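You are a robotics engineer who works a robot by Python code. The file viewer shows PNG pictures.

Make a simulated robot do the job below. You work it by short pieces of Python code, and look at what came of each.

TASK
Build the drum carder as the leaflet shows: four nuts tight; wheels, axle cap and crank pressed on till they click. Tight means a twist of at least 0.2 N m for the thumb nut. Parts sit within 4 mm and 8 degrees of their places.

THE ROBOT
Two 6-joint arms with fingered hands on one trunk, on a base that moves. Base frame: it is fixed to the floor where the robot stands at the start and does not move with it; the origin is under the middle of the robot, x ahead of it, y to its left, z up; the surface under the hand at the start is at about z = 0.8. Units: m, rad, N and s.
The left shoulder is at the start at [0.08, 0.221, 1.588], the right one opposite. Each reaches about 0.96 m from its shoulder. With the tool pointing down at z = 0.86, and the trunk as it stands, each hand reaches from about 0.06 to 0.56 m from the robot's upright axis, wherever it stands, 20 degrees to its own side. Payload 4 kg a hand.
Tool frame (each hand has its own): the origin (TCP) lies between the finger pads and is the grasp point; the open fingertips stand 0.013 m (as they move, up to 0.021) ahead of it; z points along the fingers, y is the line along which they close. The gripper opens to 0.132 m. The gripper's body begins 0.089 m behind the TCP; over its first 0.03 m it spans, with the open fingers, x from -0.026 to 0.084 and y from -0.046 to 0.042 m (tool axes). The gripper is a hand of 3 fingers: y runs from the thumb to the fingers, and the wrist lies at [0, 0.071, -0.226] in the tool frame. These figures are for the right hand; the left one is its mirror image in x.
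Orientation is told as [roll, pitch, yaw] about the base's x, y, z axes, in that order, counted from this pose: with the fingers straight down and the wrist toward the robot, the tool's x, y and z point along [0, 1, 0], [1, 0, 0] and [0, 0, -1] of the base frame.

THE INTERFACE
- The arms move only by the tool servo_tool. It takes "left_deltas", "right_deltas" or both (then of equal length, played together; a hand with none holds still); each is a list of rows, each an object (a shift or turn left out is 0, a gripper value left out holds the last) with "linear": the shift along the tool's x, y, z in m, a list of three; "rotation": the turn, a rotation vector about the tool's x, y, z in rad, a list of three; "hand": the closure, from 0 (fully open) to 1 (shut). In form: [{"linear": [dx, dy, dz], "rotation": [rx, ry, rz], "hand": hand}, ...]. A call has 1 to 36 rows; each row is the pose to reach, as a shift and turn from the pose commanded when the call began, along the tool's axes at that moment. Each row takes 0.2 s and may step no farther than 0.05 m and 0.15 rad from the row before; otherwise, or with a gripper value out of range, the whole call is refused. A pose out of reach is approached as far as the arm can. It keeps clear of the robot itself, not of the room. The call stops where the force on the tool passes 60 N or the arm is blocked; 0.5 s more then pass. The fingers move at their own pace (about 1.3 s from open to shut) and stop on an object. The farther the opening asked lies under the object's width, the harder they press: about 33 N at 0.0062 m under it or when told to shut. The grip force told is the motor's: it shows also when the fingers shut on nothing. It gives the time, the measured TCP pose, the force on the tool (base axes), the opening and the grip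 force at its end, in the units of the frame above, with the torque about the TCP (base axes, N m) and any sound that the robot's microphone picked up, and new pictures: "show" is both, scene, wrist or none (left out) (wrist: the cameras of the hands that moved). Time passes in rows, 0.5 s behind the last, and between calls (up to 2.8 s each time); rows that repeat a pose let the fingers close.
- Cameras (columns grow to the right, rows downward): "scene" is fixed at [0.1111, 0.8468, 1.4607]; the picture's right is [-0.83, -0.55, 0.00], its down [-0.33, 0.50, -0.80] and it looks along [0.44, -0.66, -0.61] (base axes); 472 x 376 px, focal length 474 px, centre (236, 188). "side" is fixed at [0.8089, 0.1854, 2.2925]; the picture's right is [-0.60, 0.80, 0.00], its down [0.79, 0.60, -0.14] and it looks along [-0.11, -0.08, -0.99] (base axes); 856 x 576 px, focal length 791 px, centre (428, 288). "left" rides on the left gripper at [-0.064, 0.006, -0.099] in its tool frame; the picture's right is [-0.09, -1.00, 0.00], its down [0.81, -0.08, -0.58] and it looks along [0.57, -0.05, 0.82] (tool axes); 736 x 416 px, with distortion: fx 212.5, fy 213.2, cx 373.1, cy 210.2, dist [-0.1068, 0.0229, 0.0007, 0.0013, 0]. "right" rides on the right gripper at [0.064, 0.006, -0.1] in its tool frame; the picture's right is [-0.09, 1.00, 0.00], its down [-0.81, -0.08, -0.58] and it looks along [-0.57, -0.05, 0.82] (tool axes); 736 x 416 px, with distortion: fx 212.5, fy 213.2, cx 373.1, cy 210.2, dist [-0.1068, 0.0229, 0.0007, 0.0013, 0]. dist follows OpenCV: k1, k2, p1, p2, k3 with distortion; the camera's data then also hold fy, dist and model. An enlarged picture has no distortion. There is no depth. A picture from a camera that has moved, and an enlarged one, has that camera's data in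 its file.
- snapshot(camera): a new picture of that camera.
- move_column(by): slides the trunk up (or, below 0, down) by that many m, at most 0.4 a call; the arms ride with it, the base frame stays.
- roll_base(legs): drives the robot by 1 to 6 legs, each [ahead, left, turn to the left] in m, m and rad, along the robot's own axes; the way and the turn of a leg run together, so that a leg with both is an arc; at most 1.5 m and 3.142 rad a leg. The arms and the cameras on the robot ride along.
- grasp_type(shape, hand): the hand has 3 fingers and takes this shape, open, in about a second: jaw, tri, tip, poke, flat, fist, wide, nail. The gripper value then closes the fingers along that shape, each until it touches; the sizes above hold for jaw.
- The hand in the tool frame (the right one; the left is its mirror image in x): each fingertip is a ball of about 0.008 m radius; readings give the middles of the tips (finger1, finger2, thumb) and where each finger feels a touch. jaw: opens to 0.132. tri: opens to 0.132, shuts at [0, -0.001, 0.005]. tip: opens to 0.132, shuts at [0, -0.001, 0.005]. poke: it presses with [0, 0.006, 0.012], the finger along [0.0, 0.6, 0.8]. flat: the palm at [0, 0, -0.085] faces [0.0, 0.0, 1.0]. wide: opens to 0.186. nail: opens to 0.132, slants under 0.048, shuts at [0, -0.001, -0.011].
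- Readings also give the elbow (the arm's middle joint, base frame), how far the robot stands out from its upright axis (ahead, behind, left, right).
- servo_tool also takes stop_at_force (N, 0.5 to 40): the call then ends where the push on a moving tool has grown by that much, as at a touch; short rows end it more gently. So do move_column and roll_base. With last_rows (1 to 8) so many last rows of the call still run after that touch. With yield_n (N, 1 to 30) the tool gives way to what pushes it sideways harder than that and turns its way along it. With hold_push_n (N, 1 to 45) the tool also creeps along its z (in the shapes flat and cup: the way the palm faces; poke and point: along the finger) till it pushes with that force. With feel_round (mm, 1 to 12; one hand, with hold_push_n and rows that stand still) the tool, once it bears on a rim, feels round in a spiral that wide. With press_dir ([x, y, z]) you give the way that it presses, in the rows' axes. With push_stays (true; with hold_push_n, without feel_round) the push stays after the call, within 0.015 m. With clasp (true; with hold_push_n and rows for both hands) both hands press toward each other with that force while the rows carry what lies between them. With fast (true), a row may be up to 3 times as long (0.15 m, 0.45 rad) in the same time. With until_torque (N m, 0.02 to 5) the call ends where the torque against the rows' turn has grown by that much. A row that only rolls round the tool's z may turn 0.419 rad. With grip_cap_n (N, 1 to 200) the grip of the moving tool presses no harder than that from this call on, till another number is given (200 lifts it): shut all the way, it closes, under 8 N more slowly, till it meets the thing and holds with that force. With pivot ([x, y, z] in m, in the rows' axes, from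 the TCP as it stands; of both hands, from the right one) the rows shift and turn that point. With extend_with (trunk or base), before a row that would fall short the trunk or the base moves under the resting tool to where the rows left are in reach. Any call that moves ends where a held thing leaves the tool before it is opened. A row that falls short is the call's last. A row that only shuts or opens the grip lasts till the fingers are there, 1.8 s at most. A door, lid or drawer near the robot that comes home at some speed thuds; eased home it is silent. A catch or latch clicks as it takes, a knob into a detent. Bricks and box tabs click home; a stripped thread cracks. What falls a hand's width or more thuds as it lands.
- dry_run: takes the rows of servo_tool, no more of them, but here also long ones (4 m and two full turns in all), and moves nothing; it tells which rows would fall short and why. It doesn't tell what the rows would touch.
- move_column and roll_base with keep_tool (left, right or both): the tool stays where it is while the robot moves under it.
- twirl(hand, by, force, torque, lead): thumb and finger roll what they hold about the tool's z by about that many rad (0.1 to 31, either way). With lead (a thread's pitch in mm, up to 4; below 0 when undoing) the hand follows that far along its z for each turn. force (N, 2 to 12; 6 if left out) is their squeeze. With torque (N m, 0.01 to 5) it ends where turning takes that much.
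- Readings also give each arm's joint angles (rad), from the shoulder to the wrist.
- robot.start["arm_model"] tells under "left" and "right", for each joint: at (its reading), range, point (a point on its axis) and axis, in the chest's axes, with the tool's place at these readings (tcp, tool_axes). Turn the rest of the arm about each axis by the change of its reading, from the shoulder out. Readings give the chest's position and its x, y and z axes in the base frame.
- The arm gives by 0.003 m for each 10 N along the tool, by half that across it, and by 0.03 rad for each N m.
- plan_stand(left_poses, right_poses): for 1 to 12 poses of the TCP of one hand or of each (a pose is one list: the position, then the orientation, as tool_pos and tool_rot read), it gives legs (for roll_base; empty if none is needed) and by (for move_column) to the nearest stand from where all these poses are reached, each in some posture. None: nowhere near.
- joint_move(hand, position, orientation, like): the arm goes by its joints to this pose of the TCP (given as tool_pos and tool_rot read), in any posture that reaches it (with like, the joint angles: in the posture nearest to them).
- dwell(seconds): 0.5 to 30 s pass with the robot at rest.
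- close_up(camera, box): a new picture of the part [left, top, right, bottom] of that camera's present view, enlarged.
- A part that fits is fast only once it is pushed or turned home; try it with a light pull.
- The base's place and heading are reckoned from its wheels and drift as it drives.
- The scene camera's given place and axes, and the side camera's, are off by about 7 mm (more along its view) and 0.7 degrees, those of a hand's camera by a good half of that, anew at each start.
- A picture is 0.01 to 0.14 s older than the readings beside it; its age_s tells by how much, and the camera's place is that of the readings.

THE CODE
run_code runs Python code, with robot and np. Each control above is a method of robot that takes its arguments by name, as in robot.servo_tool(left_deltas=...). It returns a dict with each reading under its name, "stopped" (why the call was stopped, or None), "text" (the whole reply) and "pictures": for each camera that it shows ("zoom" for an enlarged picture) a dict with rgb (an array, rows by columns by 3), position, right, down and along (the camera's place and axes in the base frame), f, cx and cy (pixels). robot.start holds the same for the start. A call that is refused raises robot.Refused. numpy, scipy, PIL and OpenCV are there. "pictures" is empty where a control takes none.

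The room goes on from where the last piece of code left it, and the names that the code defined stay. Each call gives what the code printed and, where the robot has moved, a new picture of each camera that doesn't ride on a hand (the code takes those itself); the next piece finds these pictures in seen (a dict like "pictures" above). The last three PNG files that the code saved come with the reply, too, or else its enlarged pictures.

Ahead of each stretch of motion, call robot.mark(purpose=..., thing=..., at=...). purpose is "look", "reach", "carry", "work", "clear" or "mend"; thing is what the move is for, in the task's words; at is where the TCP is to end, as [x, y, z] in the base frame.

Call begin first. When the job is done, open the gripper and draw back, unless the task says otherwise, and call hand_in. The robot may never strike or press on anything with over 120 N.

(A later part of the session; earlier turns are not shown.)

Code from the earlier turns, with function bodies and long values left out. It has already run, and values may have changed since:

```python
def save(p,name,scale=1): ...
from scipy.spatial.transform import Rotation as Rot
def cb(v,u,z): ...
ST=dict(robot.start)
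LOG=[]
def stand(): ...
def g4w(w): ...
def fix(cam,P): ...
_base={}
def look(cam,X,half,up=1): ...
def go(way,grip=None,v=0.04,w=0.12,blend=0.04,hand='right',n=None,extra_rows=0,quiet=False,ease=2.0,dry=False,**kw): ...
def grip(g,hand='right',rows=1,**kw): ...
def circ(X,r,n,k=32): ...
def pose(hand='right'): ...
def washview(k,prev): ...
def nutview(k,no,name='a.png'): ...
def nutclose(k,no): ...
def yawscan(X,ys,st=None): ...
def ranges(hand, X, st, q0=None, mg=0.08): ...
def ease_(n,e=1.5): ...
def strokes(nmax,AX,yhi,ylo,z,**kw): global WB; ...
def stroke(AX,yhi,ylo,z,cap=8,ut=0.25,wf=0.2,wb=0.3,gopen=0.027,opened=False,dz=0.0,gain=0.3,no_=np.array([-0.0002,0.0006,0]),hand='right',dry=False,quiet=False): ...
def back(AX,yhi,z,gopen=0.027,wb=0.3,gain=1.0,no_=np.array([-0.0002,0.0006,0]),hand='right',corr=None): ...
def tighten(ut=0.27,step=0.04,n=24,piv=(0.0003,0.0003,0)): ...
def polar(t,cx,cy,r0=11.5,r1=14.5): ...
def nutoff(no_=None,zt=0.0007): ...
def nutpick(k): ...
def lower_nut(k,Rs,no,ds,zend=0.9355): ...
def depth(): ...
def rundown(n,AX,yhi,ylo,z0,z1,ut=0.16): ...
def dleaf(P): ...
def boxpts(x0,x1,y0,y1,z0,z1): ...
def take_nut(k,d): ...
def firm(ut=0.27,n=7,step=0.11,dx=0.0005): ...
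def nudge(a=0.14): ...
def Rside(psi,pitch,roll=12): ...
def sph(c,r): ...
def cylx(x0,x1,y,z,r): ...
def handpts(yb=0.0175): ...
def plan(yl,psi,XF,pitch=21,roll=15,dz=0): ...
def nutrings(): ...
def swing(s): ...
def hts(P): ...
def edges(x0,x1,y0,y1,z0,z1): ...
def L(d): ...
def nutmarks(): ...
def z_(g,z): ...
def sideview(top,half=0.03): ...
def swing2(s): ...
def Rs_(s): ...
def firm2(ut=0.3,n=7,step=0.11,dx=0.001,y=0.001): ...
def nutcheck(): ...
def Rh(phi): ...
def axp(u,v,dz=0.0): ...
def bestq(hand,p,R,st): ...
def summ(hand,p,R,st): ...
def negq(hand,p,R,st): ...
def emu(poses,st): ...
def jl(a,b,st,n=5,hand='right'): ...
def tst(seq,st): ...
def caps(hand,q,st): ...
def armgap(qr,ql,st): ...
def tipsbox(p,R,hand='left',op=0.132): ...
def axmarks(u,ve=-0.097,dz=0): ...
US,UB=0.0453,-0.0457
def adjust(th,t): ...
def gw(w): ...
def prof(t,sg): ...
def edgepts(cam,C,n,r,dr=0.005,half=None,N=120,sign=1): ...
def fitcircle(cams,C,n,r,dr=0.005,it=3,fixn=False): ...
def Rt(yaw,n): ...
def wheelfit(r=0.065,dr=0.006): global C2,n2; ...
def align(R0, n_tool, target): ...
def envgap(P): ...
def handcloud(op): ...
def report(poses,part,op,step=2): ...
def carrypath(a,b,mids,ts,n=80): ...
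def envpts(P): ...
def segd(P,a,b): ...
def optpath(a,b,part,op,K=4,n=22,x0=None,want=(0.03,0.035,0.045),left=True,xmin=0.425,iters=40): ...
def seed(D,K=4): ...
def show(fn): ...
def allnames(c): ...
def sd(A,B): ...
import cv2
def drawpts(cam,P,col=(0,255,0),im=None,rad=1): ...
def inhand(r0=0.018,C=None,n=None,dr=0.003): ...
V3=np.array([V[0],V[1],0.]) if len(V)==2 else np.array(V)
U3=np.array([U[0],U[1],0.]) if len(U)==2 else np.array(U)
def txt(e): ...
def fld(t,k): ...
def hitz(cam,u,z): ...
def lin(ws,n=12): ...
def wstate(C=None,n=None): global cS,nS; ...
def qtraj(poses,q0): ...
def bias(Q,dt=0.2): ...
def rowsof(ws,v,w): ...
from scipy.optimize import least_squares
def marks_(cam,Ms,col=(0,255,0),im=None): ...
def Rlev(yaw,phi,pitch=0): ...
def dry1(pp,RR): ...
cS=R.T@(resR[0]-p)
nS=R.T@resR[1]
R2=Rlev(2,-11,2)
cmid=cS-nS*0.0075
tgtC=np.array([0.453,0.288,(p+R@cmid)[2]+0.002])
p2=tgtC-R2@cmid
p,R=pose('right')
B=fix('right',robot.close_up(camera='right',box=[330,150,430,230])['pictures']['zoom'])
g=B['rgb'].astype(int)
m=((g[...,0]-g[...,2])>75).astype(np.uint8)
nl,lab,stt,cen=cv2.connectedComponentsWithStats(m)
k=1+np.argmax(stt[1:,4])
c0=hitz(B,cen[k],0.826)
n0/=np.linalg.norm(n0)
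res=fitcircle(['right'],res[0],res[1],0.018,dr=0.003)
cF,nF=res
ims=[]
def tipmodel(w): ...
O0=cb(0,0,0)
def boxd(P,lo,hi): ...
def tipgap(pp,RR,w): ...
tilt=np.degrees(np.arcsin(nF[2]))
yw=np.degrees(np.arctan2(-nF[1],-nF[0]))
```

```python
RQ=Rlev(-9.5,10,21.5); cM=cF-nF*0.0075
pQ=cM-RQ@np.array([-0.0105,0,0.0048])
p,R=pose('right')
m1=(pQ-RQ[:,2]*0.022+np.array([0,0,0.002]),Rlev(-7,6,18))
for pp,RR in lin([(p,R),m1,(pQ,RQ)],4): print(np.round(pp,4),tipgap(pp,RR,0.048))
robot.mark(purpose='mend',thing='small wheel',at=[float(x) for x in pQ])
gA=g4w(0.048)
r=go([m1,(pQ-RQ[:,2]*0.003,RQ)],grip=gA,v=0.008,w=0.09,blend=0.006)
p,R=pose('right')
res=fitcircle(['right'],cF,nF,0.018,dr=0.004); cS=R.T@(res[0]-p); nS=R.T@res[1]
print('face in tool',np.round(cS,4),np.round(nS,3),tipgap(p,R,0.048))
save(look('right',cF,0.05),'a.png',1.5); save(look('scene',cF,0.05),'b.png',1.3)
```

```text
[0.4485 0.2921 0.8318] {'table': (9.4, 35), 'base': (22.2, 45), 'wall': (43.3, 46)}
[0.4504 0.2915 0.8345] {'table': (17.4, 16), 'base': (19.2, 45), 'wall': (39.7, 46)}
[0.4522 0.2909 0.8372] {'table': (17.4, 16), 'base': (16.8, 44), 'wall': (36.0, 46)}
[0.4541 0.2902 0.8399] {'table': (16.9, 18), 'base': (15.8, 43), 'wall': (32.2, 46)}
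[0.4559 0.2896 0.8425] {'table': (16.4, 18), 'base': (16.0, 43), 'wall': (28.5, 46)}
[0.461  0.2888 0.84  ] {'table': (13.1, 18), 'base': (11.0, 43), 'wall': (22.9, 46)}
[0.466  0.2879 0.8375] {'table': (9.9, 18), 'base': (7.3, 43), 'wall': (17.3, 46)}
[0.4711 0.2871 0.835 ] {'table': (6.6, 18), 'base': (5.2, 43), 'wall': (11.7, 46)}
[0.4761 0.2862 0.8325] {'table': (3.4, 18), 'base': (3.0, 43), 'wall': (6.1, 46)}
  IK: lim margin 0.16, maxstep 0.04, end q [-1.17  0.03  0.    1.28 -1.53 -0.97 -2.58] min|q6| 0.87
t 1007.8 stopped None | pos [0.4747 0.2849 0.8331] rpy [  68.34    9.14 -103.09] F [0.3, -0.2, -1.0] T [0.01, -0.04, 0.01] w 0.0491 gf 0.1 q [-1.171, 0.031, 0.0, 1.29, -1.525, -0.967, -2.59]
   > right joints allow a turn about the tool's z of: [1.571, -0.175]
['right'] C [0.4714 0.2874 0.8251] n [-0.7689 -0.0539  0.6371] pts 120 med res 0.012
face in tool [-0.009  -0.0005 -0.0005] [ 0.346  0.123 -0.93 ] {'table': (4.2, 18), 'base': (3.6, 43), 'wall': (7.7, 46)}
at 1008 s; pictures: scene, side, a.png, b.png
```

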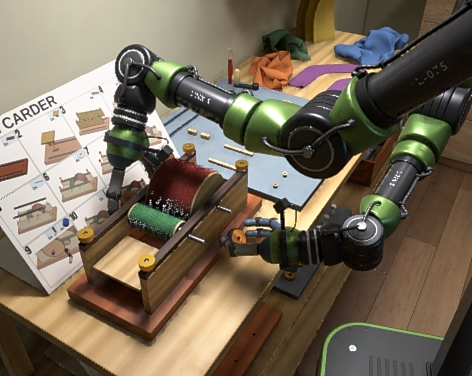

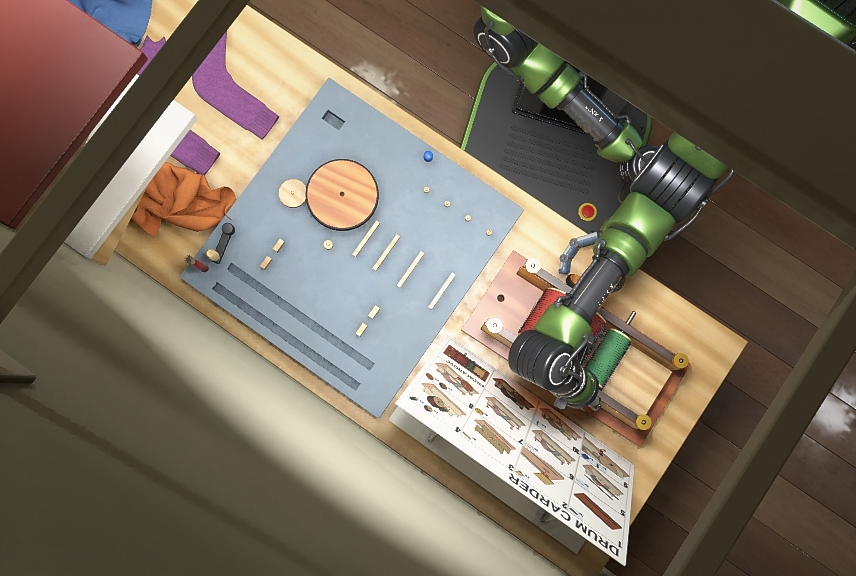

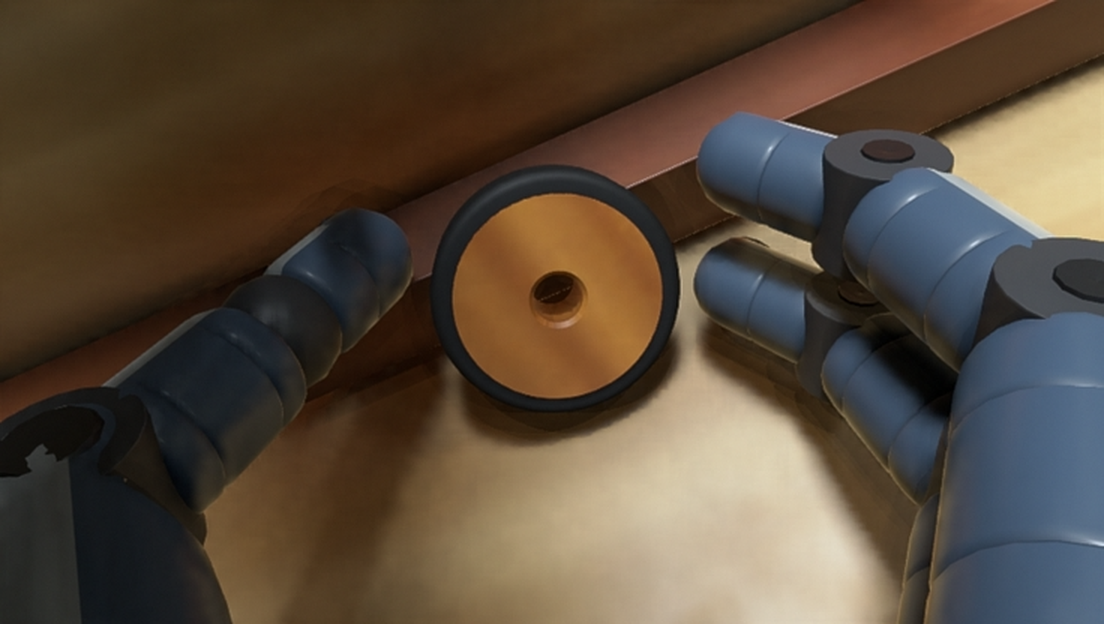

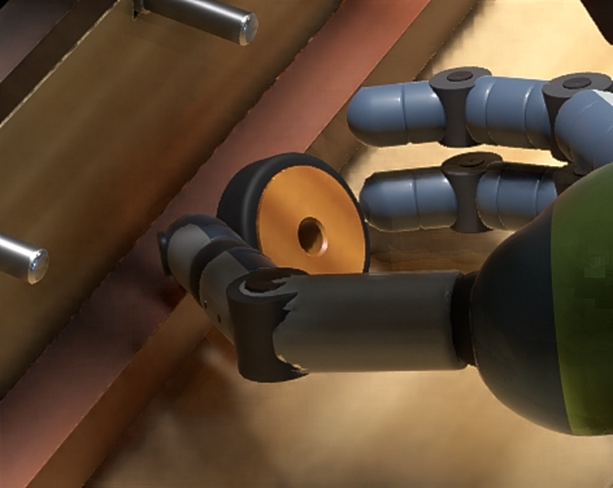

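```python
cF,nF=res; cM=cF-nF*0.0075; print(np.round(cM,4),'v',(cM-O0)@V3)
p,R=pose('right')
for pit,yaw_,phi,xo,dz in [(33,4,10,-0.0105,0.0045),(33,4,12,-0.0095,0.0045),(33,4,14,-0.0095,0.0045),(36,4,14,-0.0095,0.0045),(33,4,14,-0.011,0.0045),(30,4,14,-0.011,0.0045)]:
    RR=Rlev(yaw_,phi,pit); pp=cM-RR@np.array([xo,0,dz]); q=negq('right',pp,RR,stand())
    n_t=RR.T@nF; c_t=RR.T@(cM-pp)
    dep=[round(float(7.5-1e3*n_t@(np.array(b)-c_t)),1) for b in ([0,-0.027,0.0037],[-0.012,0.027,0.005])]
    print(pit,yaw_,phi,xo,np.round(pp,4),tipgap(pp,RR,0.046),tipgap(pp,RR,0.036)['base'],dep, np.round(q[0],2),round(float(q[1]),2),armgap(q[0],np.array(ST['left_joint angles']),stand()))
```

```text
[0.4772 0.2878 0.8203] v -0.09945424128602398
33 4 10 -0.0105 [0.4792 0.2861 0.8314] {'table': (3.4, 28), 'base': (-1.0, 12), 'wall': (10.3, 8)} (-1.4, 43) [5.0, 8.7] [-1.04 -0.13  0.    1.58 -1.17 -0.62 -2.9 ] 0.1 (0.041, 'wrist', 'elbow')
33 4 12 -0.0095 [0.4786 0.286  0.8305] {'table': (1.7, 28), 'base': (-2.9, 12), 'wall': (10.4, 39)} (-2.1, 12) [5.0, 8.9] [-1.05 -0.13  0.    1.57 -1.22 -0.62 -2.82] 0.18 (0.044, 'wrist', 'elbow')
33 4 14 -0.0095 [0.4786 0.2856 0.8305] {'table': (0.7, 28), 'base': (-3.6, 12), 'wall': (9.9, 39)} (-3.0, 12) [4.9, 9.0] [-1.05 -0.13  0.    1.56 -1.26 -0.63 -2.76] 0.25 (0.046, 'wrist', 'elbow')
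36 4 14 -0.0095 [0.4791 0.2857 0.8304] {'table': (0.8, 28), 'base': (-4.0, 11), 'wall': (9.2, 39)} (-3.7, 12) [5.7, 8.6] [-1.03 -0.13  0.    1.59 -1.15 -0.63 -2.84] 0.16 (0.036, 'wrist', 'elbow')
33 4 14 -0.011 [0.4794 0.2853 0.8317] {'table': (2.0, 28), 'base': (-2.8, 12), 'wall': (9.1, 39)} (-1.8, 12) [4.7, 8.9] [-1.05 -0.13  0.    1.56 -1.26 -0.63 -2.76] 0.24 (0.045, 'wrist', 'elbow')
30 4 14 -0.011 [0.4788 0.2853 0.8318] {'table': (1.4, 18), 'base': (-2.1, 12), 'wall': (9.9, 39)} (-1.1, 12) [3.9, 9.2] [-1.07 -0.12  0.    1.53 -1.37 -0.65 -2.68] 0.32 (0.056, 'wrist', 'elbow')
at 1008 s; pictures: none, as the robot has not moved
```

```python
def evalQ(x):
    pit,yaw_,phi=x[:3]; RR=Rlev(yaw_,phi,pit); pp=cM-RR@(x[3:]*1e-3)
    n_t=RR.T@nF; c_t=x[3:]*1e-3
    bt=np.array([0,-0.027,0.0037]); bf=np.array([-0.012,0.027,0.005])
    dep=[7.5-1e3*n_t@(b-c_t) for b in (bt,bf)]
    e=(bf-bt)/np.linalg.norm(bf-bt); off=(bt-c_t); off=off-e*(off@e); off=off-n_t*(off@n_t)
    gs=[]
    for w in (0.046,0.033):
        S=tipmodel(w); P=pp+S[:,:3]@RR.T; Q=np.c_[(P-O0)@V3,(P-O0)@U3,P[:,2]]
        gs+=[(P[:,2]-0.8003-S[:,3]).min(),(boxd(Q,np.array([-0.09,-0.195,0.7]),np.array([0.09,0.195,0.8246]))-S[:,3]).min()]
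    return pp,RR,dep,np.linalg.norm(off)*1e3,np.array(gs)*1e3
def costQ(x):
    pp,RR,dep,off,gs=evalQ(x)
    return np.r_[2*np.maximum(0,2.0-gs),0.6*(np.array(dep)-7),0.5*max(0,off-3),0.08*(x[0]-36),0.5*x[4],0.02*(x[2]-10)]
for x0 in ([30,4,10,-10,0,4],[22,-3,8,-10,0,4],[35,0,4,-10,0,6]):
    s=least_squares(costQ,np.array(x0,float),diff_step=1e-3); pp,RR,dep,off,gs=evalQ(s.x); q=negq('right',pp,RR,stand())
    print(np.round(s.x,1),round(s.cost,2),np.round(dep,1),round(off,1),np.round(gs,1),np.round(pp,4),round(float(q[1]),2))
```

```text
[ 24.7  -7.1  12.4 -11.3   1.    4. ] 1.11 [6.5 6.4] 4.8 [2.  2.5 3.2 1.9] [0.4781 0.2863 0.8322] 0.43
[ 24.6  -7.1  12.3 -11.3   1.    4. ] 1.11 [6.4 6.4] 4.9 [1.9 2.4 3.2 1.9] [0.4781 0.2863 0.8322] 0.43
[34.2  9.2  2.9 -7.  -0.1  8.3] 8.76 [0.3 6.7] 0.9 [6.1 1.6 6.4 1.6] [0.4744 0.2869 0.8307] 0.03
at 1008 s; pictures: none, as the robot has not moved
```

```python
xQ=np.array([24.7,-7.1,12.4,-11.0,0.5,4.0]); pQ,RQ,_,_,_=evalQ(xQ)
r=go([(pQ,RQ)],n=3,grip=g4w(0.046))
p,R=pose('right')
res=fitcircle(['right'],cF,nF,0.018,dr=0.004); cS=R.T@(res[0]-p); nS=R.T@res[1]
print('mid in tool',np.round((cS-nS*0.0075)*1e3,1),np.round(nS,3),tipgap(p,R,0.046))
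if np.abs((cS-nS*0.0075)*1e3-xQ[3:]).max()<1.8:
    r=grip(g4w(0.032),grip_cap_n=4); wstate()
save(look('right',cF,0.05),'a.png',1.5)
```

```text
t 1009.2 stopped None | pos [0.4771 0.285  0.8305] rpy [  64.61   11.45 -102.66] F [0.2, -0.3, -0.8] T [0.0, 0.01, 0.01] w 0.0468 gf 0.0 q [-1.148, 0.002, 0.0, 1.349, -1.496, -0.911, -2.566]
   > right joints allow a turn about the tool's z of: [1.745, -0.175]
['right'] C [0.471  0.2876 0.8242] n [-0.7646 -0.0557  0.6421] pts 120 med res 0.013
mid in tool [-10.8  -0.6   3.9] [ 0.294  0.09  -0.952] {'table': (0.1, 18), 'base': (1.6, 43), 'wall': (5.9, 46)}
t 1010.6 stopped None | pos [0.4769 0.2852 0.8308] rpy [  64.62   11.45 -102.65] F [-0.3, -0.1, 1.2] T [-0.01, -0.01, -0.02] w 0.0347 gf 4.1 q [-1.148, 0.002, 0.0, 1.351, -1.494, -0.913, -2.569]
   > right_touch: [-, [-0.0111, 0.0219, 0.0058], [-0.0014, -0.0195, 0.0034]]
   > right joints allow a turn about the tool's z of: [1.745, -0.175]
   tips [[0.0119, 0.0234, 0.0055], [-0.0119, 0.0277, 0.0052], [-0.0001, -0.0252, 0.0045]]
['right'] C [0.4717 0.2869 0.8242] n [-0.7828 -0.0566  0.6197] pts 120 med res 0.018
  wheel in tool mm [-8.32  0.8  -2.17] n [ 0.267  0.099 -0.958] gf 4.1 tips [[11.9, 23.4, 5.5], [-11.9, 27.7, 5.2], [-0.1, -25.2, 4.5]]
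at 1011 s; pictures: scene, side, a.png
```

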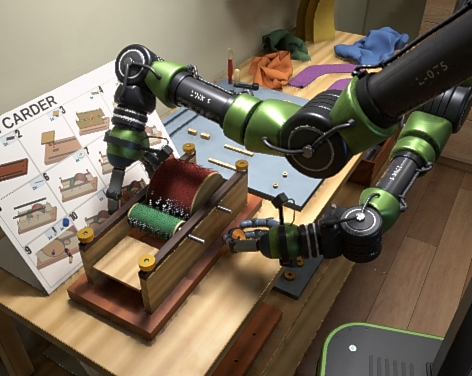

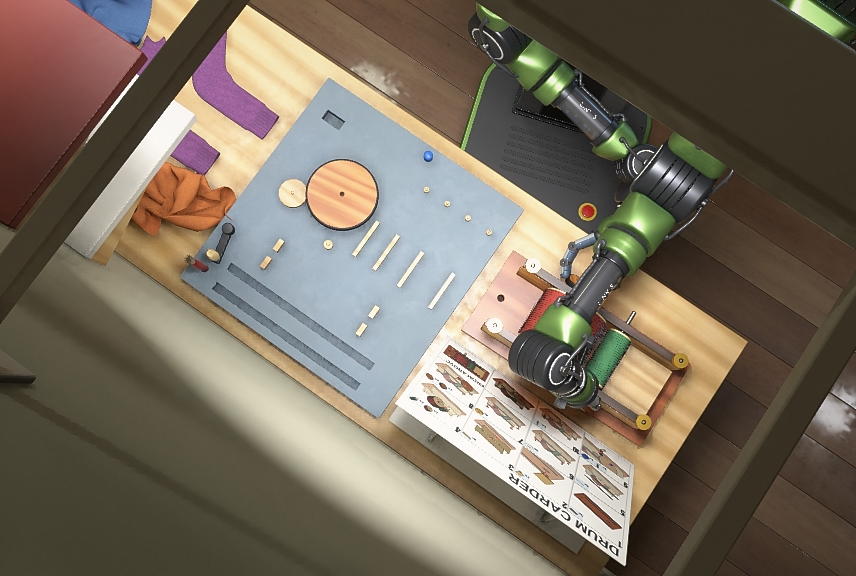

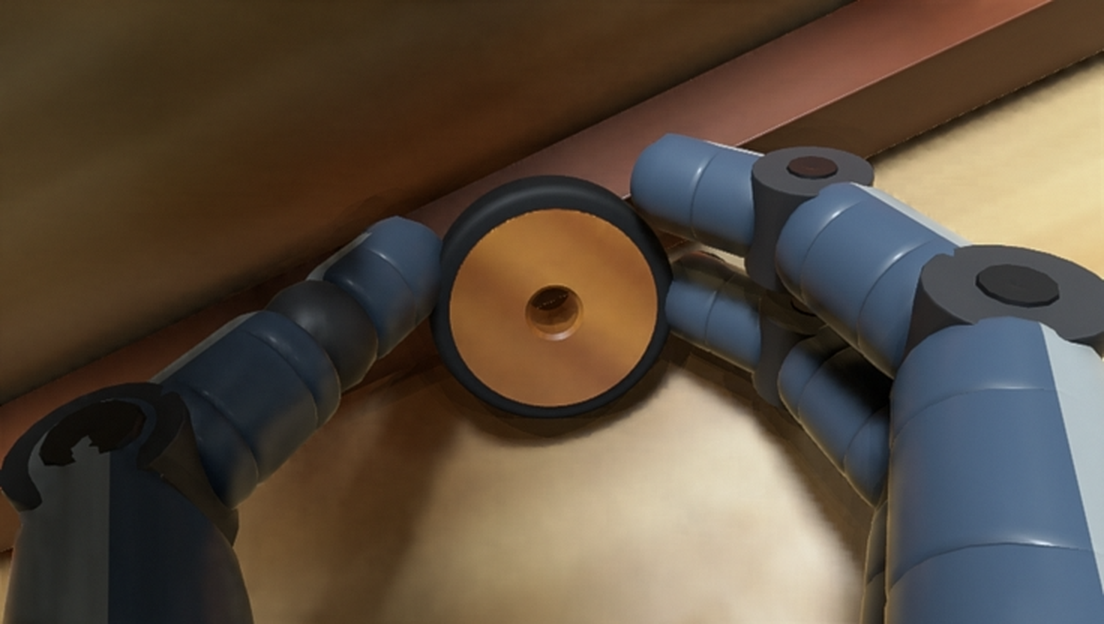

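```python
p,R=pose('right')
cF=p+R@cS; nF=R@nS; cM=cF-nF*0.0075; a_=-nF
eup=np.array([0,0,1.])-a_*a_[2]; eup/=np.linalg.norm(eup); ax_=np.cross(eup,a_); ax_/=np.linalg.norm(ax_)
th0=np.arcsin(nF[2]); P0=cM+a_*0.0055-eup*0.0215; print('P0',np.round(P0,4),np.degrees(th0),np.round(ax_,3))
tp=np.array(ST['right_fingertips']); bt=p+R@tp[2]; bf=p+R@tp[1]; e_=(bf-bt)/np.linalg.norm(bf-bt); pm=(bt+bf)/2
def rot(v): return Rot.from_rotvec(v).as_matrix()
def upr(s,spin,psi):
    Rt_=rot(-ax_*th0*s); Rs=rot(a_*spin*s); Rw=Rt_@Rs
    c=P0+Rt_@(cM-P0)+ax_*(-spin*s*0.022)
    pm2=c+Rw@(pm-cM); RR=Rw@rot(e_*psi*s)@R
    return pm2+RR@(R.T@(p-pm)),RR,c
def f_(x):
    pp,RR,c=upr(1,*x); return [RR[2,2]+np.sin(np.radians(2)),RR[2,1]-0.0]
s=least_squares(f_,[0,0]); print(np.degrees(s.x))
wayU=[upr(t,*s.x) for t in np.linspace(0,1,9)]
for pp,RR,c in wayU: print(np.round(pp,4),np.round(RR[:,2],2),np.round(c,4),tipgap(pp,RR,0.037))
go([(pp,RR) for pp,RR,c in wayU[1:]],blend=0.0,n=9,dry=True)
```

```text
P0 [0.4686 0.2867 0.7993] 38.29662018059978 [-0.072  0.997 -0.   ]
[-18.75412235 -17.96971577]
[0.4769 0.2852 0.8308] [ 0.9  -0.11 -0.42] [0.4775 0.2874 0.8196] {'table': (1.3, 18), 'base': (1.1, 43), 'wall': (7.4, 46)}
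[0.4745 0.2862 0.8316] [ 0.92 -0.09 -0.37] [0.4758 0.2881 0.8203] {'table': (2.1, 18), 'base': (2.1, 43), 'wall': (11.1, 46)}
[0.472  0.2871 0.8321] [ 0.94 -0.06 -0.32] [0.4739 0.2889 0.8208] {'table': (2.9, 18), 'base': (2.8, 43), 'wall': (14.8, 46)}
[0.4694 0.2881 0.8325] [ 0.96 -0.04 -0.27] [0.472  0.2897 0.8212] {'table': (3.9, 18), 'base': (3.3, 43), 'wall': (18.5, 46)}
[0.4668 0.2891 0.8326] [ 0.97 -0.01 -0.23] [0.4701 0.2904 0.8214] {'table': (5.0, 18), 'base': (4.9, 43), 'wall': (22.1, 46)}
[0.4642 0.2902 0.8325] [ 0.98  0.   -0.18] [0.4682 0.2912 0.8215] {'table': (6.1, 18), 'base': (7.1, 43), 'wall': (25.6, 46)}
[0.4616 0.2912 0.8323] [ 0.99  0.02 -0.13] [0.4663 0.292  0.8214] {'table': (7.2, 18), 'base': (9.6, 43), 'wall': (29.0, 46)}
[0.4591 0.2923 0.8318] [ 1.    0.03 -0.08] [0.4644 0.2927 0.8212] {'table': (8.3, 20), 'base': (12.0, 43), 'wall': (32.2, 46)}
[0.4565 0.2934 0.8311] [ 1.    0.04 -0.03] [0.4625 0.2935 0.8208] {'table': (8.4, 20), 'base': (14.4, 43), 'wall': (35.2, 46)}
  IK: lim margin 0.44, maxstep 0.07, end q [-1.21  0.01  0.    1.1  -1.93 -0.9  -2.54] min|q6| 0.87
9 rows: every row is in reach
at 1011 s; pictures: scene, side
```

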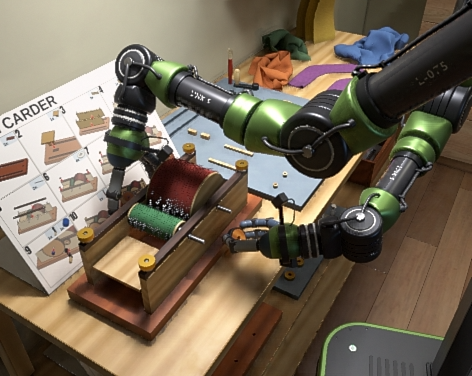

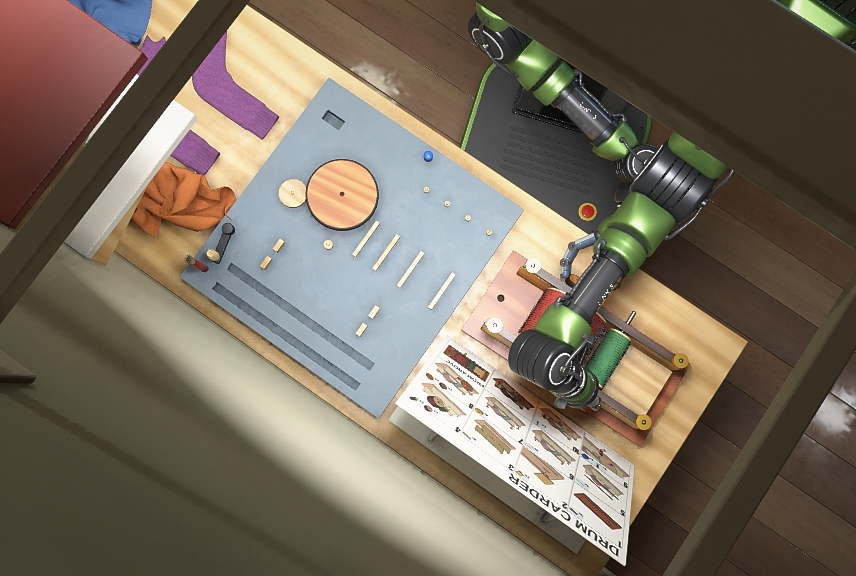

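```python
r=go([(pp,RR) for pp,RR,c in wayU[1:]],blend=0.0,n=9)
p,R=pose('right')
try:
    wstate(n=np.array([0.1,0.03,-1.])/1.005)
    print('tilt',np.degrees(np.arcsin((R@nS)[2])),np.round(p+R@(cS-nS*0.0075),4))
except Exception as e: print(e)
save(look('right',p,0.05),'a.png',1.5); save(look('scene',p,0.05),'b.png',1.3)
```

```text
IK: lim margin 0.44, maxstep 0.07, end q [-1.21  0.01  0.    1.1  -1.93 -0.9  -2.54] min|q6| 0.87
t 1013.1 stopped stopped in row 9 (right hand): the held thing left the tool; the commanded pose is now the measured one | pos [0.4574 0.293  0.8323] rpy [ 87.45   0.46 -87.79] F [0.1, 0.4, 0.1] T [0.0, 0.01, 0.01] w 0.0323 gf 0.0 q [-1.215, 0.01, 0.0, 1.112, -1.92, -0.901, -2.548]
   > right joints allow a turn about the tool's z of: [1.047, -0.175]
   > stopped in row 9 (right hand): the held thing left the tool; the commanded pose is now the measured one
['right'] C [0.4688 0.298  0.8234] n [-0.8725 -0.1948  0.4482] pts 117 med res 0.038
  wheel in tool mm [-8.44 -4.55 11.91] n [ 0.41   0.157 -0.898] gf 0.0 tips [[12.2, 24.1, 5.5], [-12.1, 23.7, 5.1], [-0.1, -25.2, 4.5]]
tilt 26.627480206657395 [0.4753 0.2995 0.82  ]
at 1013 s; pictures: scene, side, a.png, b.png
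```

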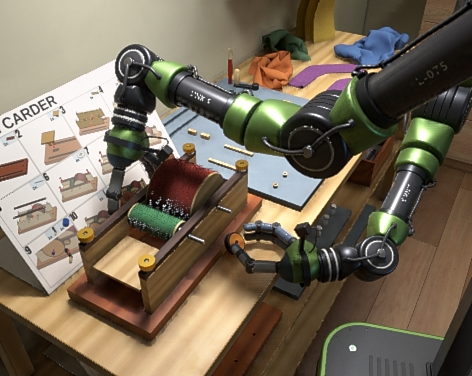

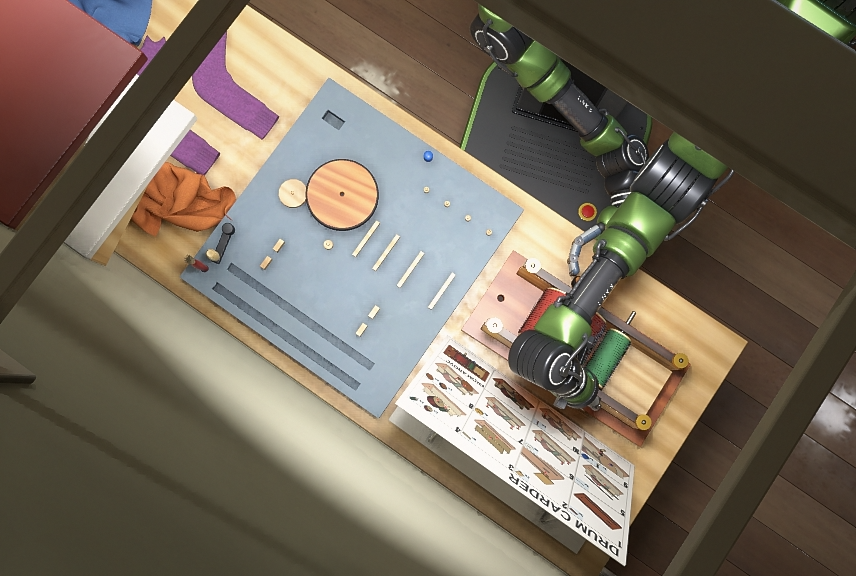

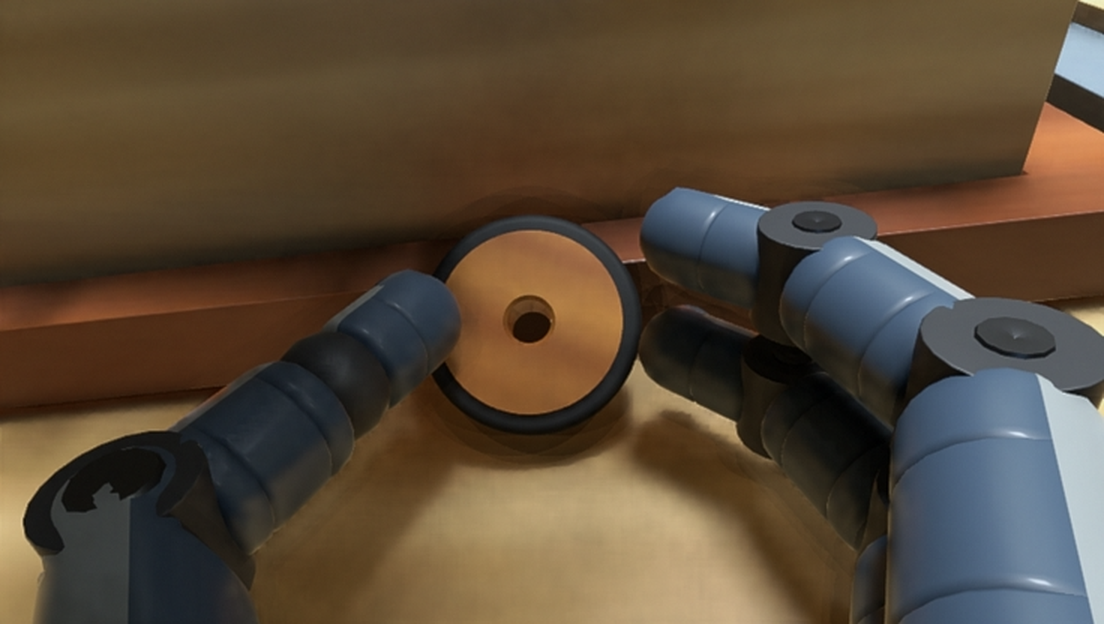

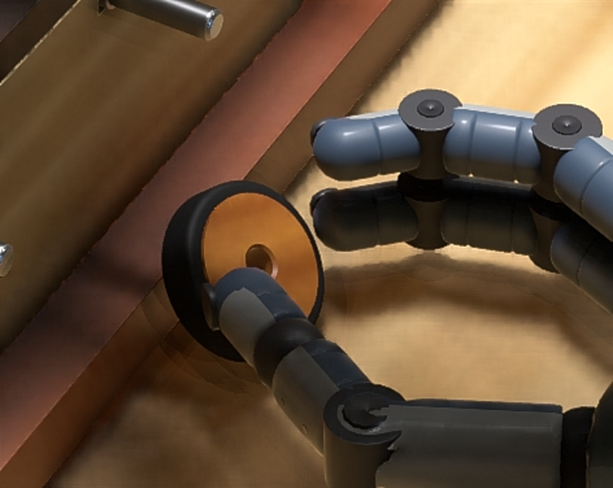

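```python
p,R=pose('right'); _base.clear()
c0=p+R@cS
ims=[]
sols=[]
for tl in (20,30,42):
    n0=-(V3*np.cos(np.radians(tl)))+np.array([0,0,np.sin(np.radians(tl))])
    rs=fitcircle(['right'],c0,n0,0.018,dr=0.003); sols.append(rs)
    print(tl,'tilt',round(np.degrees(np.arcsin(rs[1][2])),1),'yaw',round(np.degrees(np.arctan2(-rs[1][1],-rs[1][0])),1))
Zs=look('scene',c0,0.035); Zr=look('right',c0,0.03)
for rs in (sols[0],sols[-1]):
    a=marks_(Zs,[circ(rs[0],0.018,rs[1],36)]); b=marks_(Zr,[circ(rs[0],0.0042,rs[1],20),circ(rs[0]-rs[1]*0.0142,0.0042,rs[1],20)])
    ims.append(np.hstack([cv2.resize(a,(int(a.shape[1]*416/a.shape[0]),416)),b]))
save(np.vstack(ims),'a.png',1.2)
for j in range(len(LOG)-12,len(LOG)):
    t=LOG[j]; print(j,fld(t,'time_s'),fld(t,'right_grip_width'),fld(t,'right_gripper_force'),fld(t,'right_fingertips'))
```

```text
['right'] C [0.4683 0.2981 0.8236] n [-0.8911 -0.16    0.4247] pts 109 med res 0.012
20 tilt 25.1 yaw 10.2
['right'] C [0.4683 0.2981 0.8236] n [-0.8912 -0.1601  0.4244] pts 109 med res 0.011
30 tilt 25.1 yaw 10.2
['right'] C [0.4688 0.2984 0.8241] n [-0.7315 -0.0415  0.6805] pts 110 med res 0.014
42 tilt 42.9 yaw 3.2
308 989.9 0.0327 5.0 [[0.0116, 0.0243, 0.0052], [-0.0129, 0.0232, 0.0054], [-0.0004, -0.0257, 0.0039]]
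309 992.2 0.0321 4.8 [[0.0116, 0.0243, 0.0052], [-0.0129, 0.0232, 0.0054], [-0.0004, -0.0257, 0.0039]]
310 994.7 0.0293 0.1 [[0.0117, 0.023, 0.005], [-0.0129, 0.0232, 0.0054], [-0.0003, -0.0241, 0.0045]]
311 998.0 0.0514 0.0 [[0.0118, 0.0333, 0.0049], [-0.0119, 0.0346, 0.0052], [0.0004, -0.0349, 0.0035]]
312 999.7 0.05 0.1 [[0.0114, 0.0341, 0.0046], [-0.0115, 0.0328, 0.0053], [-0.0007, -0.0344, 0.0041]]
313 1000.3 0.05 0.1 [[0.0114, 0.0341, 0.0046], [-0.0115, 0.0328, 0.0053], [-0.0007, -0.0344, 0.0041]]
314 1001.2 0.0379 2.9 [[0.0123, 0.025, 0.0052], [-0.0112, 0.0275, 0.0044], [0.0005, -0.0265, 0.0037]]
315 1004.4 0.0308 3.1 [[0.0114, 0.0228, 0.0046], [-0.0117, 0.0238, 0.005], [0.0006, -0.0227, 0.0035]]
316 1007.8 0.0491 0.1 [[0.0124, 0.032, 0.0049], [-0.0116, 0.0316, 0.0047], [-0.0001, -0.0341, 0.0043]]
317 1009.2 0.0468 0.0 [[0.0119, 0.0297, 0.0049], [-0.0114, 0.0313, 0.0057], [-0.0003, -0.0315, 0.0038]]
318 1010.6 0.0347 4.1 [[0.0119, 0.0234, 0.0055], [-0.0119, 0.0277, 0.0052], [-0.0001, -0.0252, 0.0045]]
319 1013.1 0.0323 0.0 [[0.0122, 0.0241, 0.0055], [-0.0121, 0.0237, 0.0051], [-0.0001, -0.0252, 0.0045]]
at 1013 s; pictures: a.png
```

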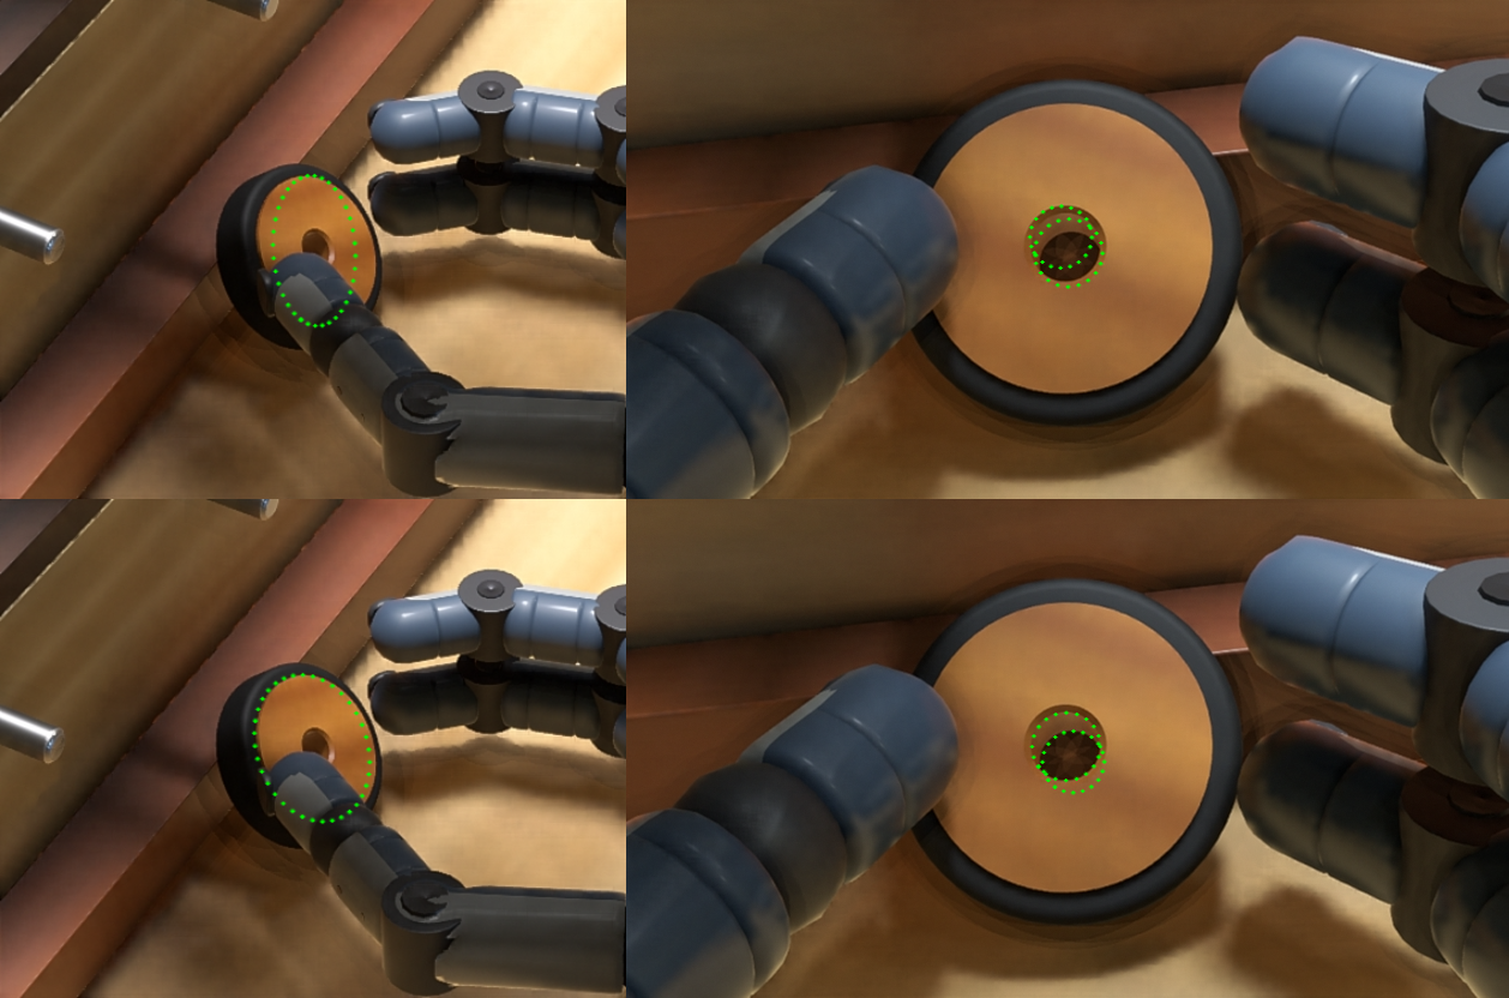

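```python
cF,nF=sols[-1]; uW=(cF-O0)@U3; print('u',uW,'v',(cF-O0)@V3)
RP=Rlev(4.12,-4,3)
pb=cb(-0.1425,uW,0.8245); pe=cb(-0.1175,uW,0.8238)
print(tipgap(pb,RP,0.006),tipgap(pe,RP,0.006),tipgap(cb(-0.106,uW,0.8222),RP,0.046))
robot.mark(purpose='mend',thing='small wheel',at=[float(x) for x in pe])
p,R=pose('right')
gA=g4w(0.032); gC=g4w(0.005)
r=go([(cb(-0.136,uW-0.003,0.829),Rlev(3.5,-2,3)),(pb,RP)],n=6,blend=0.004,grip=lambda i,n: gA if i<3 else gC,extra_rows=1)
p,R=pose('right'); print((p-O0)@V3,(p-O0)@U3,p[2])
rs=fitcircle(['right'],cF,nF,0.018,dr=0.003); print('face in tool',np.round(R.T@(rs[0]-p),4))
save(look('right',cF,0.05),'a.png',1.5); save(look('scene',cF,0.05),'b.png',1.3)
```

```text
u -0.04958457339945936 v -0.10705841131136391
{'table': (4.8, 16), 'base': (37.8, 12), 'wall': (57.8, 8)} {'table': (4.1, 16), 'base': (12.8, 24), 'wall': (32.8, 8)} {'table': (3.9, 16), 'base': (1.3, 24), 'wall': (21.2, 8)}
  IK: lim margin 0.36, maxstep 0.03, end q [-1.27 -0.01  0.    1.12 -1.84 -0.9  -2.65] min|q6| 0.90
t 1015.0 stopped None | pos [0.4327 0.2962 0.8246] rpy [ 87.13  -3.67 -85.77] F [1.0, -0.3, -0.5] T [-0.03, 0.03, 0.01] w 0.004 gf 0.1 q [-1.278, 0.003, 0.0, 1.115, -1.845, -0.902, -2.639]
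   > right joints allow a turn about the tool's z of: [1.047, -0.175]
-0.14324711494477732 -0.049158397888841916 0.8245761148383773
['right'] C [0.4678 0.2987 0.8254] n [-0.7033 -0.0666  0.7077] pts 85 med res 0.024
face in tool [0.0026 0.0002 0.0352]
at 1015 s; pictures: scene, side, a.png, b.png
```

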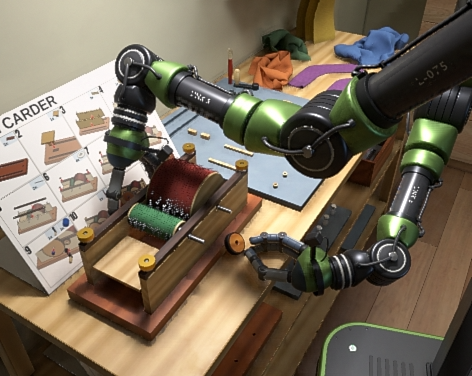

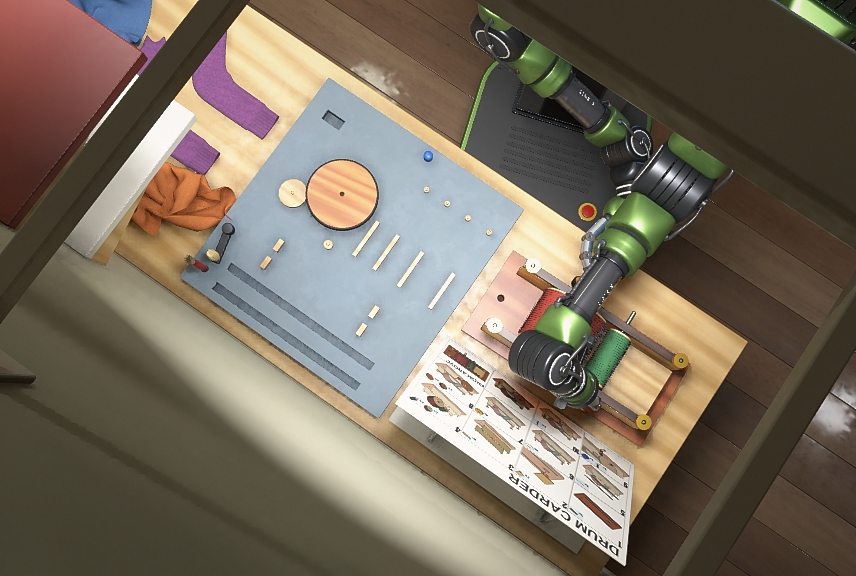

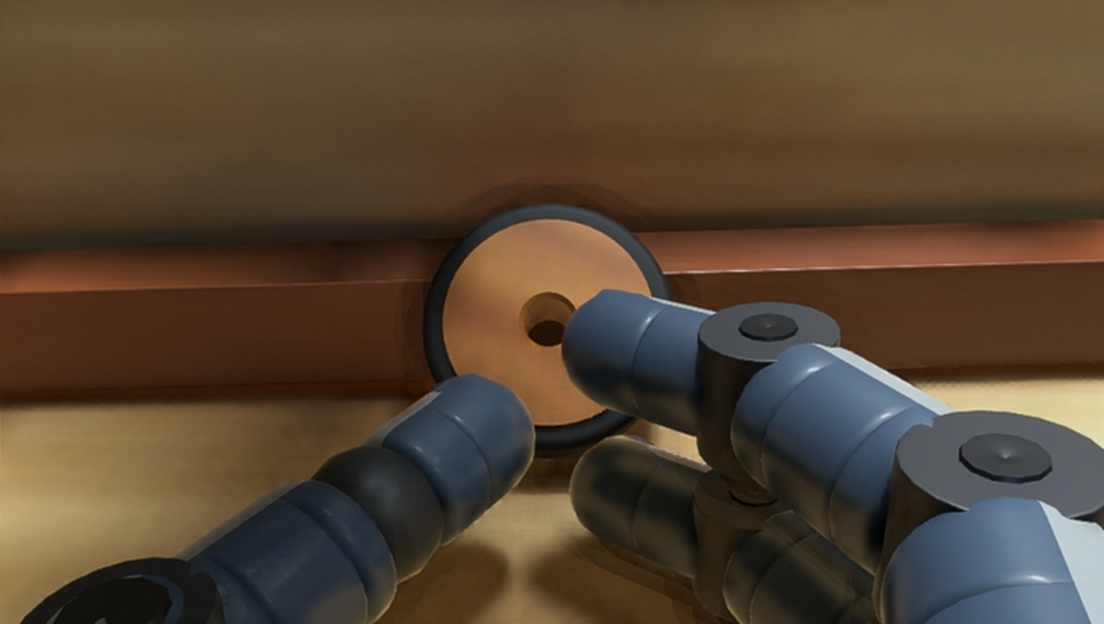

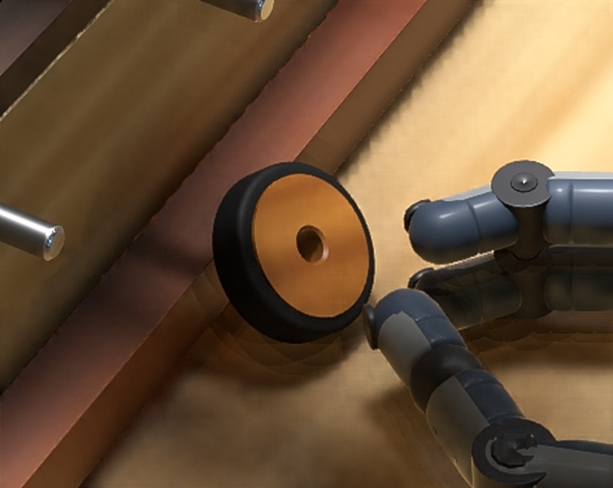

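```python
uW=(rs[0]-O0)@U3
r=go([(cb(-0.139,uW+0.009,0.8235),RP),(cb(-0.1165,uW+0.009,0.8232),RP)],v=0.004,blend=0.002,ease=0.0,stop_at_force=3.0)
p,R=pose('right'); print((p-O0)@V3,(p-O0)@U3,p[2])
try:
    rs=fitcircle(['right'],cb(-0.105,uW,0.8222),-V3,0.018,dr=0.005); print('face v,u,z',(rs[0]-O0)@V3,(rs[0]-O0)@U3,rs[0][2],'tilt',np.degrees(np.arcsin(rs[1][2])))
except Exception as e: print(e)
save(look('right',cF,0.05),'a.png',1.5); save(look('scene',cF,0.05),'b.png',1.3)
```

```text
IK: lim margin 0.37, maxstep 0.01, end q [-1.19  0.03  0.    1.08 -1.9  -0.83 -2.61] min|q6| 0.83
t 1017.4 stopped None | pos [0.458  0.3066 0.8233] rpy [ 86.74  -4.34 -85.73] F [-1.3, -0.4, -0.8] T [0.01, -0.03, -0.02] w 0.0047 gf 0.1 q [-1.199, 0.033, 0.0, 1.084, -1.887, -0.829, -2.625]
   > right joints allow a turn about the tool's z of: [0.873, -0.175]
-0.11721904356374496 -0.04061571576535178 0.8233116761725421
['right'] C [0.4796 0.2994 0.8198] n [-0.6165  0.1053  0.7803] pts 39 med res 0.023
face v,u,z -0.09623080915291025 -0.04931299629353703 0.8198202661394492 tilt 51.28869116711244
at 1017 s; pictures: scene, side, a.png, b.png
```

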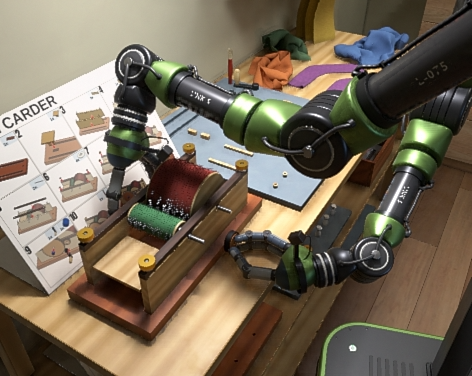

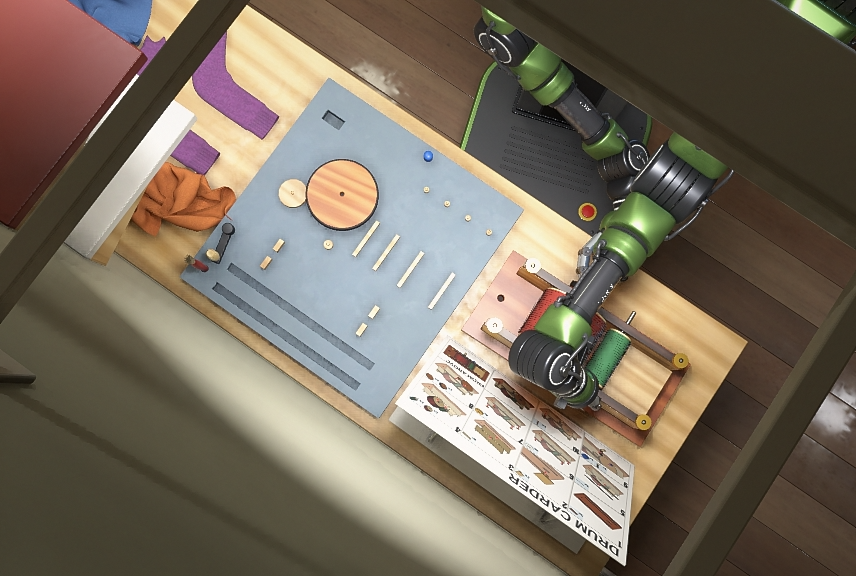

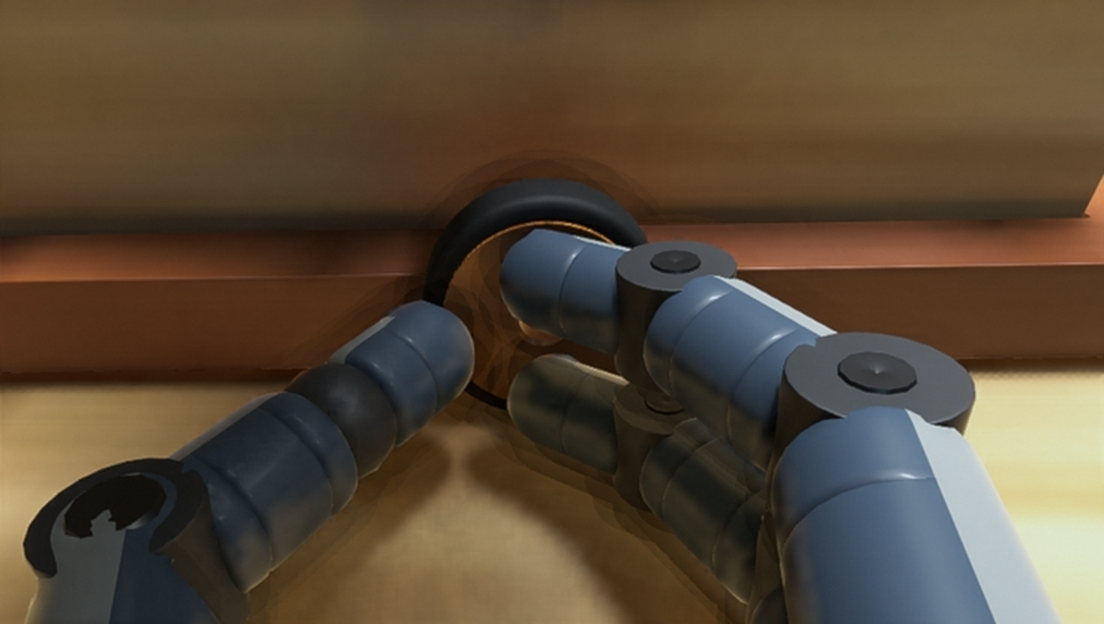

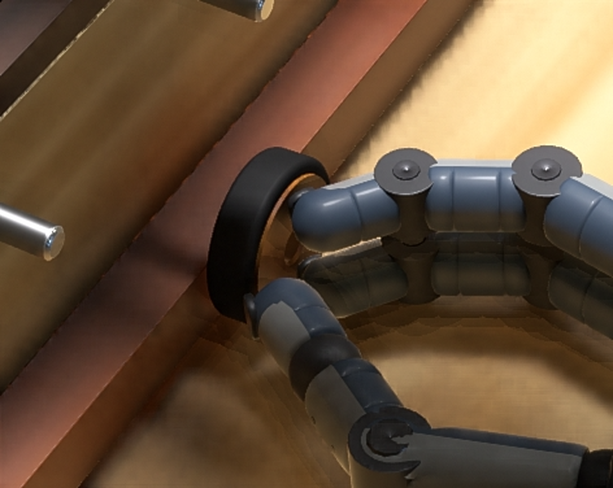

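```python
uW=-0.0495
RG=Rlev(4.12,-4,1.5)
gA=g4w(0.005); gC=g4w(0.048)
r=go([(cb(-0.1205,uW+0.008,0.823),RP),(cb(-0.119,uW+0.0012,0.8225),RG)],n=5,blend=0.001,grip=lambda i,n: gA if i<1 else gC,extra_rows=1)
p,R=pose('right'); print((p-O0)@V3,(p-O0)@U3,p[2],tipgap(p,R,0.048))
rs=fitcircle(['right'],cb(-0.104,uW,0.8222),-V3,0.018,dr=0.005); print('face v,u,z',(rs[0]-O0)@V3,(rs[0]-O0)@U3,rs[0][2],'tilt',np.degrees(np.arcsin(rs[1][2])))
cS=R.T@(rs[0]-p); nS=R.T@rs[1]; print(np.round(cS*1e3,1),np.round(nS,3))
save(look('right',rs[0],0.05),'a.png',1.5); save(look('scene',rs[0],0.04),'b.png',1.3)
```

```text
t 1018.8 stopped None | pos [0.4581 0.299  0.8237] rpy [ 88.62  -3.96 -85.84] F [0.0, 0.2, -0.2] T [0.0, -0.03, 0.01] w 0.0471 gf 0.2 q [-1.203, 0.026, 0.0, 1.061, -1.941, -0.859, -2.581]
   > right joints allow a turn about the tool's z of: [0.873, -0.175]
-0.11767538330485981 -0.04816177028824153 0.823685425252865 {'table': (5.0, 20), 'base': (12.8, 24), 'wall': (33.4, 8)}
Traceback (most recent call last):
  File "code327", line 6, in <module>
    rs=fitcircle(['right'],cb(-0.104,uW,0.8222),-V3,0.018,dr=0.005); print('face v,u,z',(rs[0]-O0)@V3,(rs[0]-O0)@U3,rs[0][2],'tilt',np.degrees(np.arcsin(rs[1][2])))
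  File "code262", line 21, in fitcircle
    s=least_squares(res,np.zeros(5),loss='soft_l1',f_scale=0.15,x_scale=[1e-3]*3+[0.01]*2)
  File "code262", line 20, in res
    c=C+x[:3]; m=n+(0 if fixn else x[3]*e1+x[4]*e2); m=m/np.linalg.norm(m); t=((c-O)@m)/(D@m); return np.append((np.linalg.norm(O+t[:,None]*D-c,axis=1)-r)*1e3,x[3:]*0.1)
                                                                                ~^~
ValueError: operands could not be broadcast together with shapes (3,) (0,)
at 1019 s; pictures: scene, side, 2156_zoom.png, 2157_zoom.png
```

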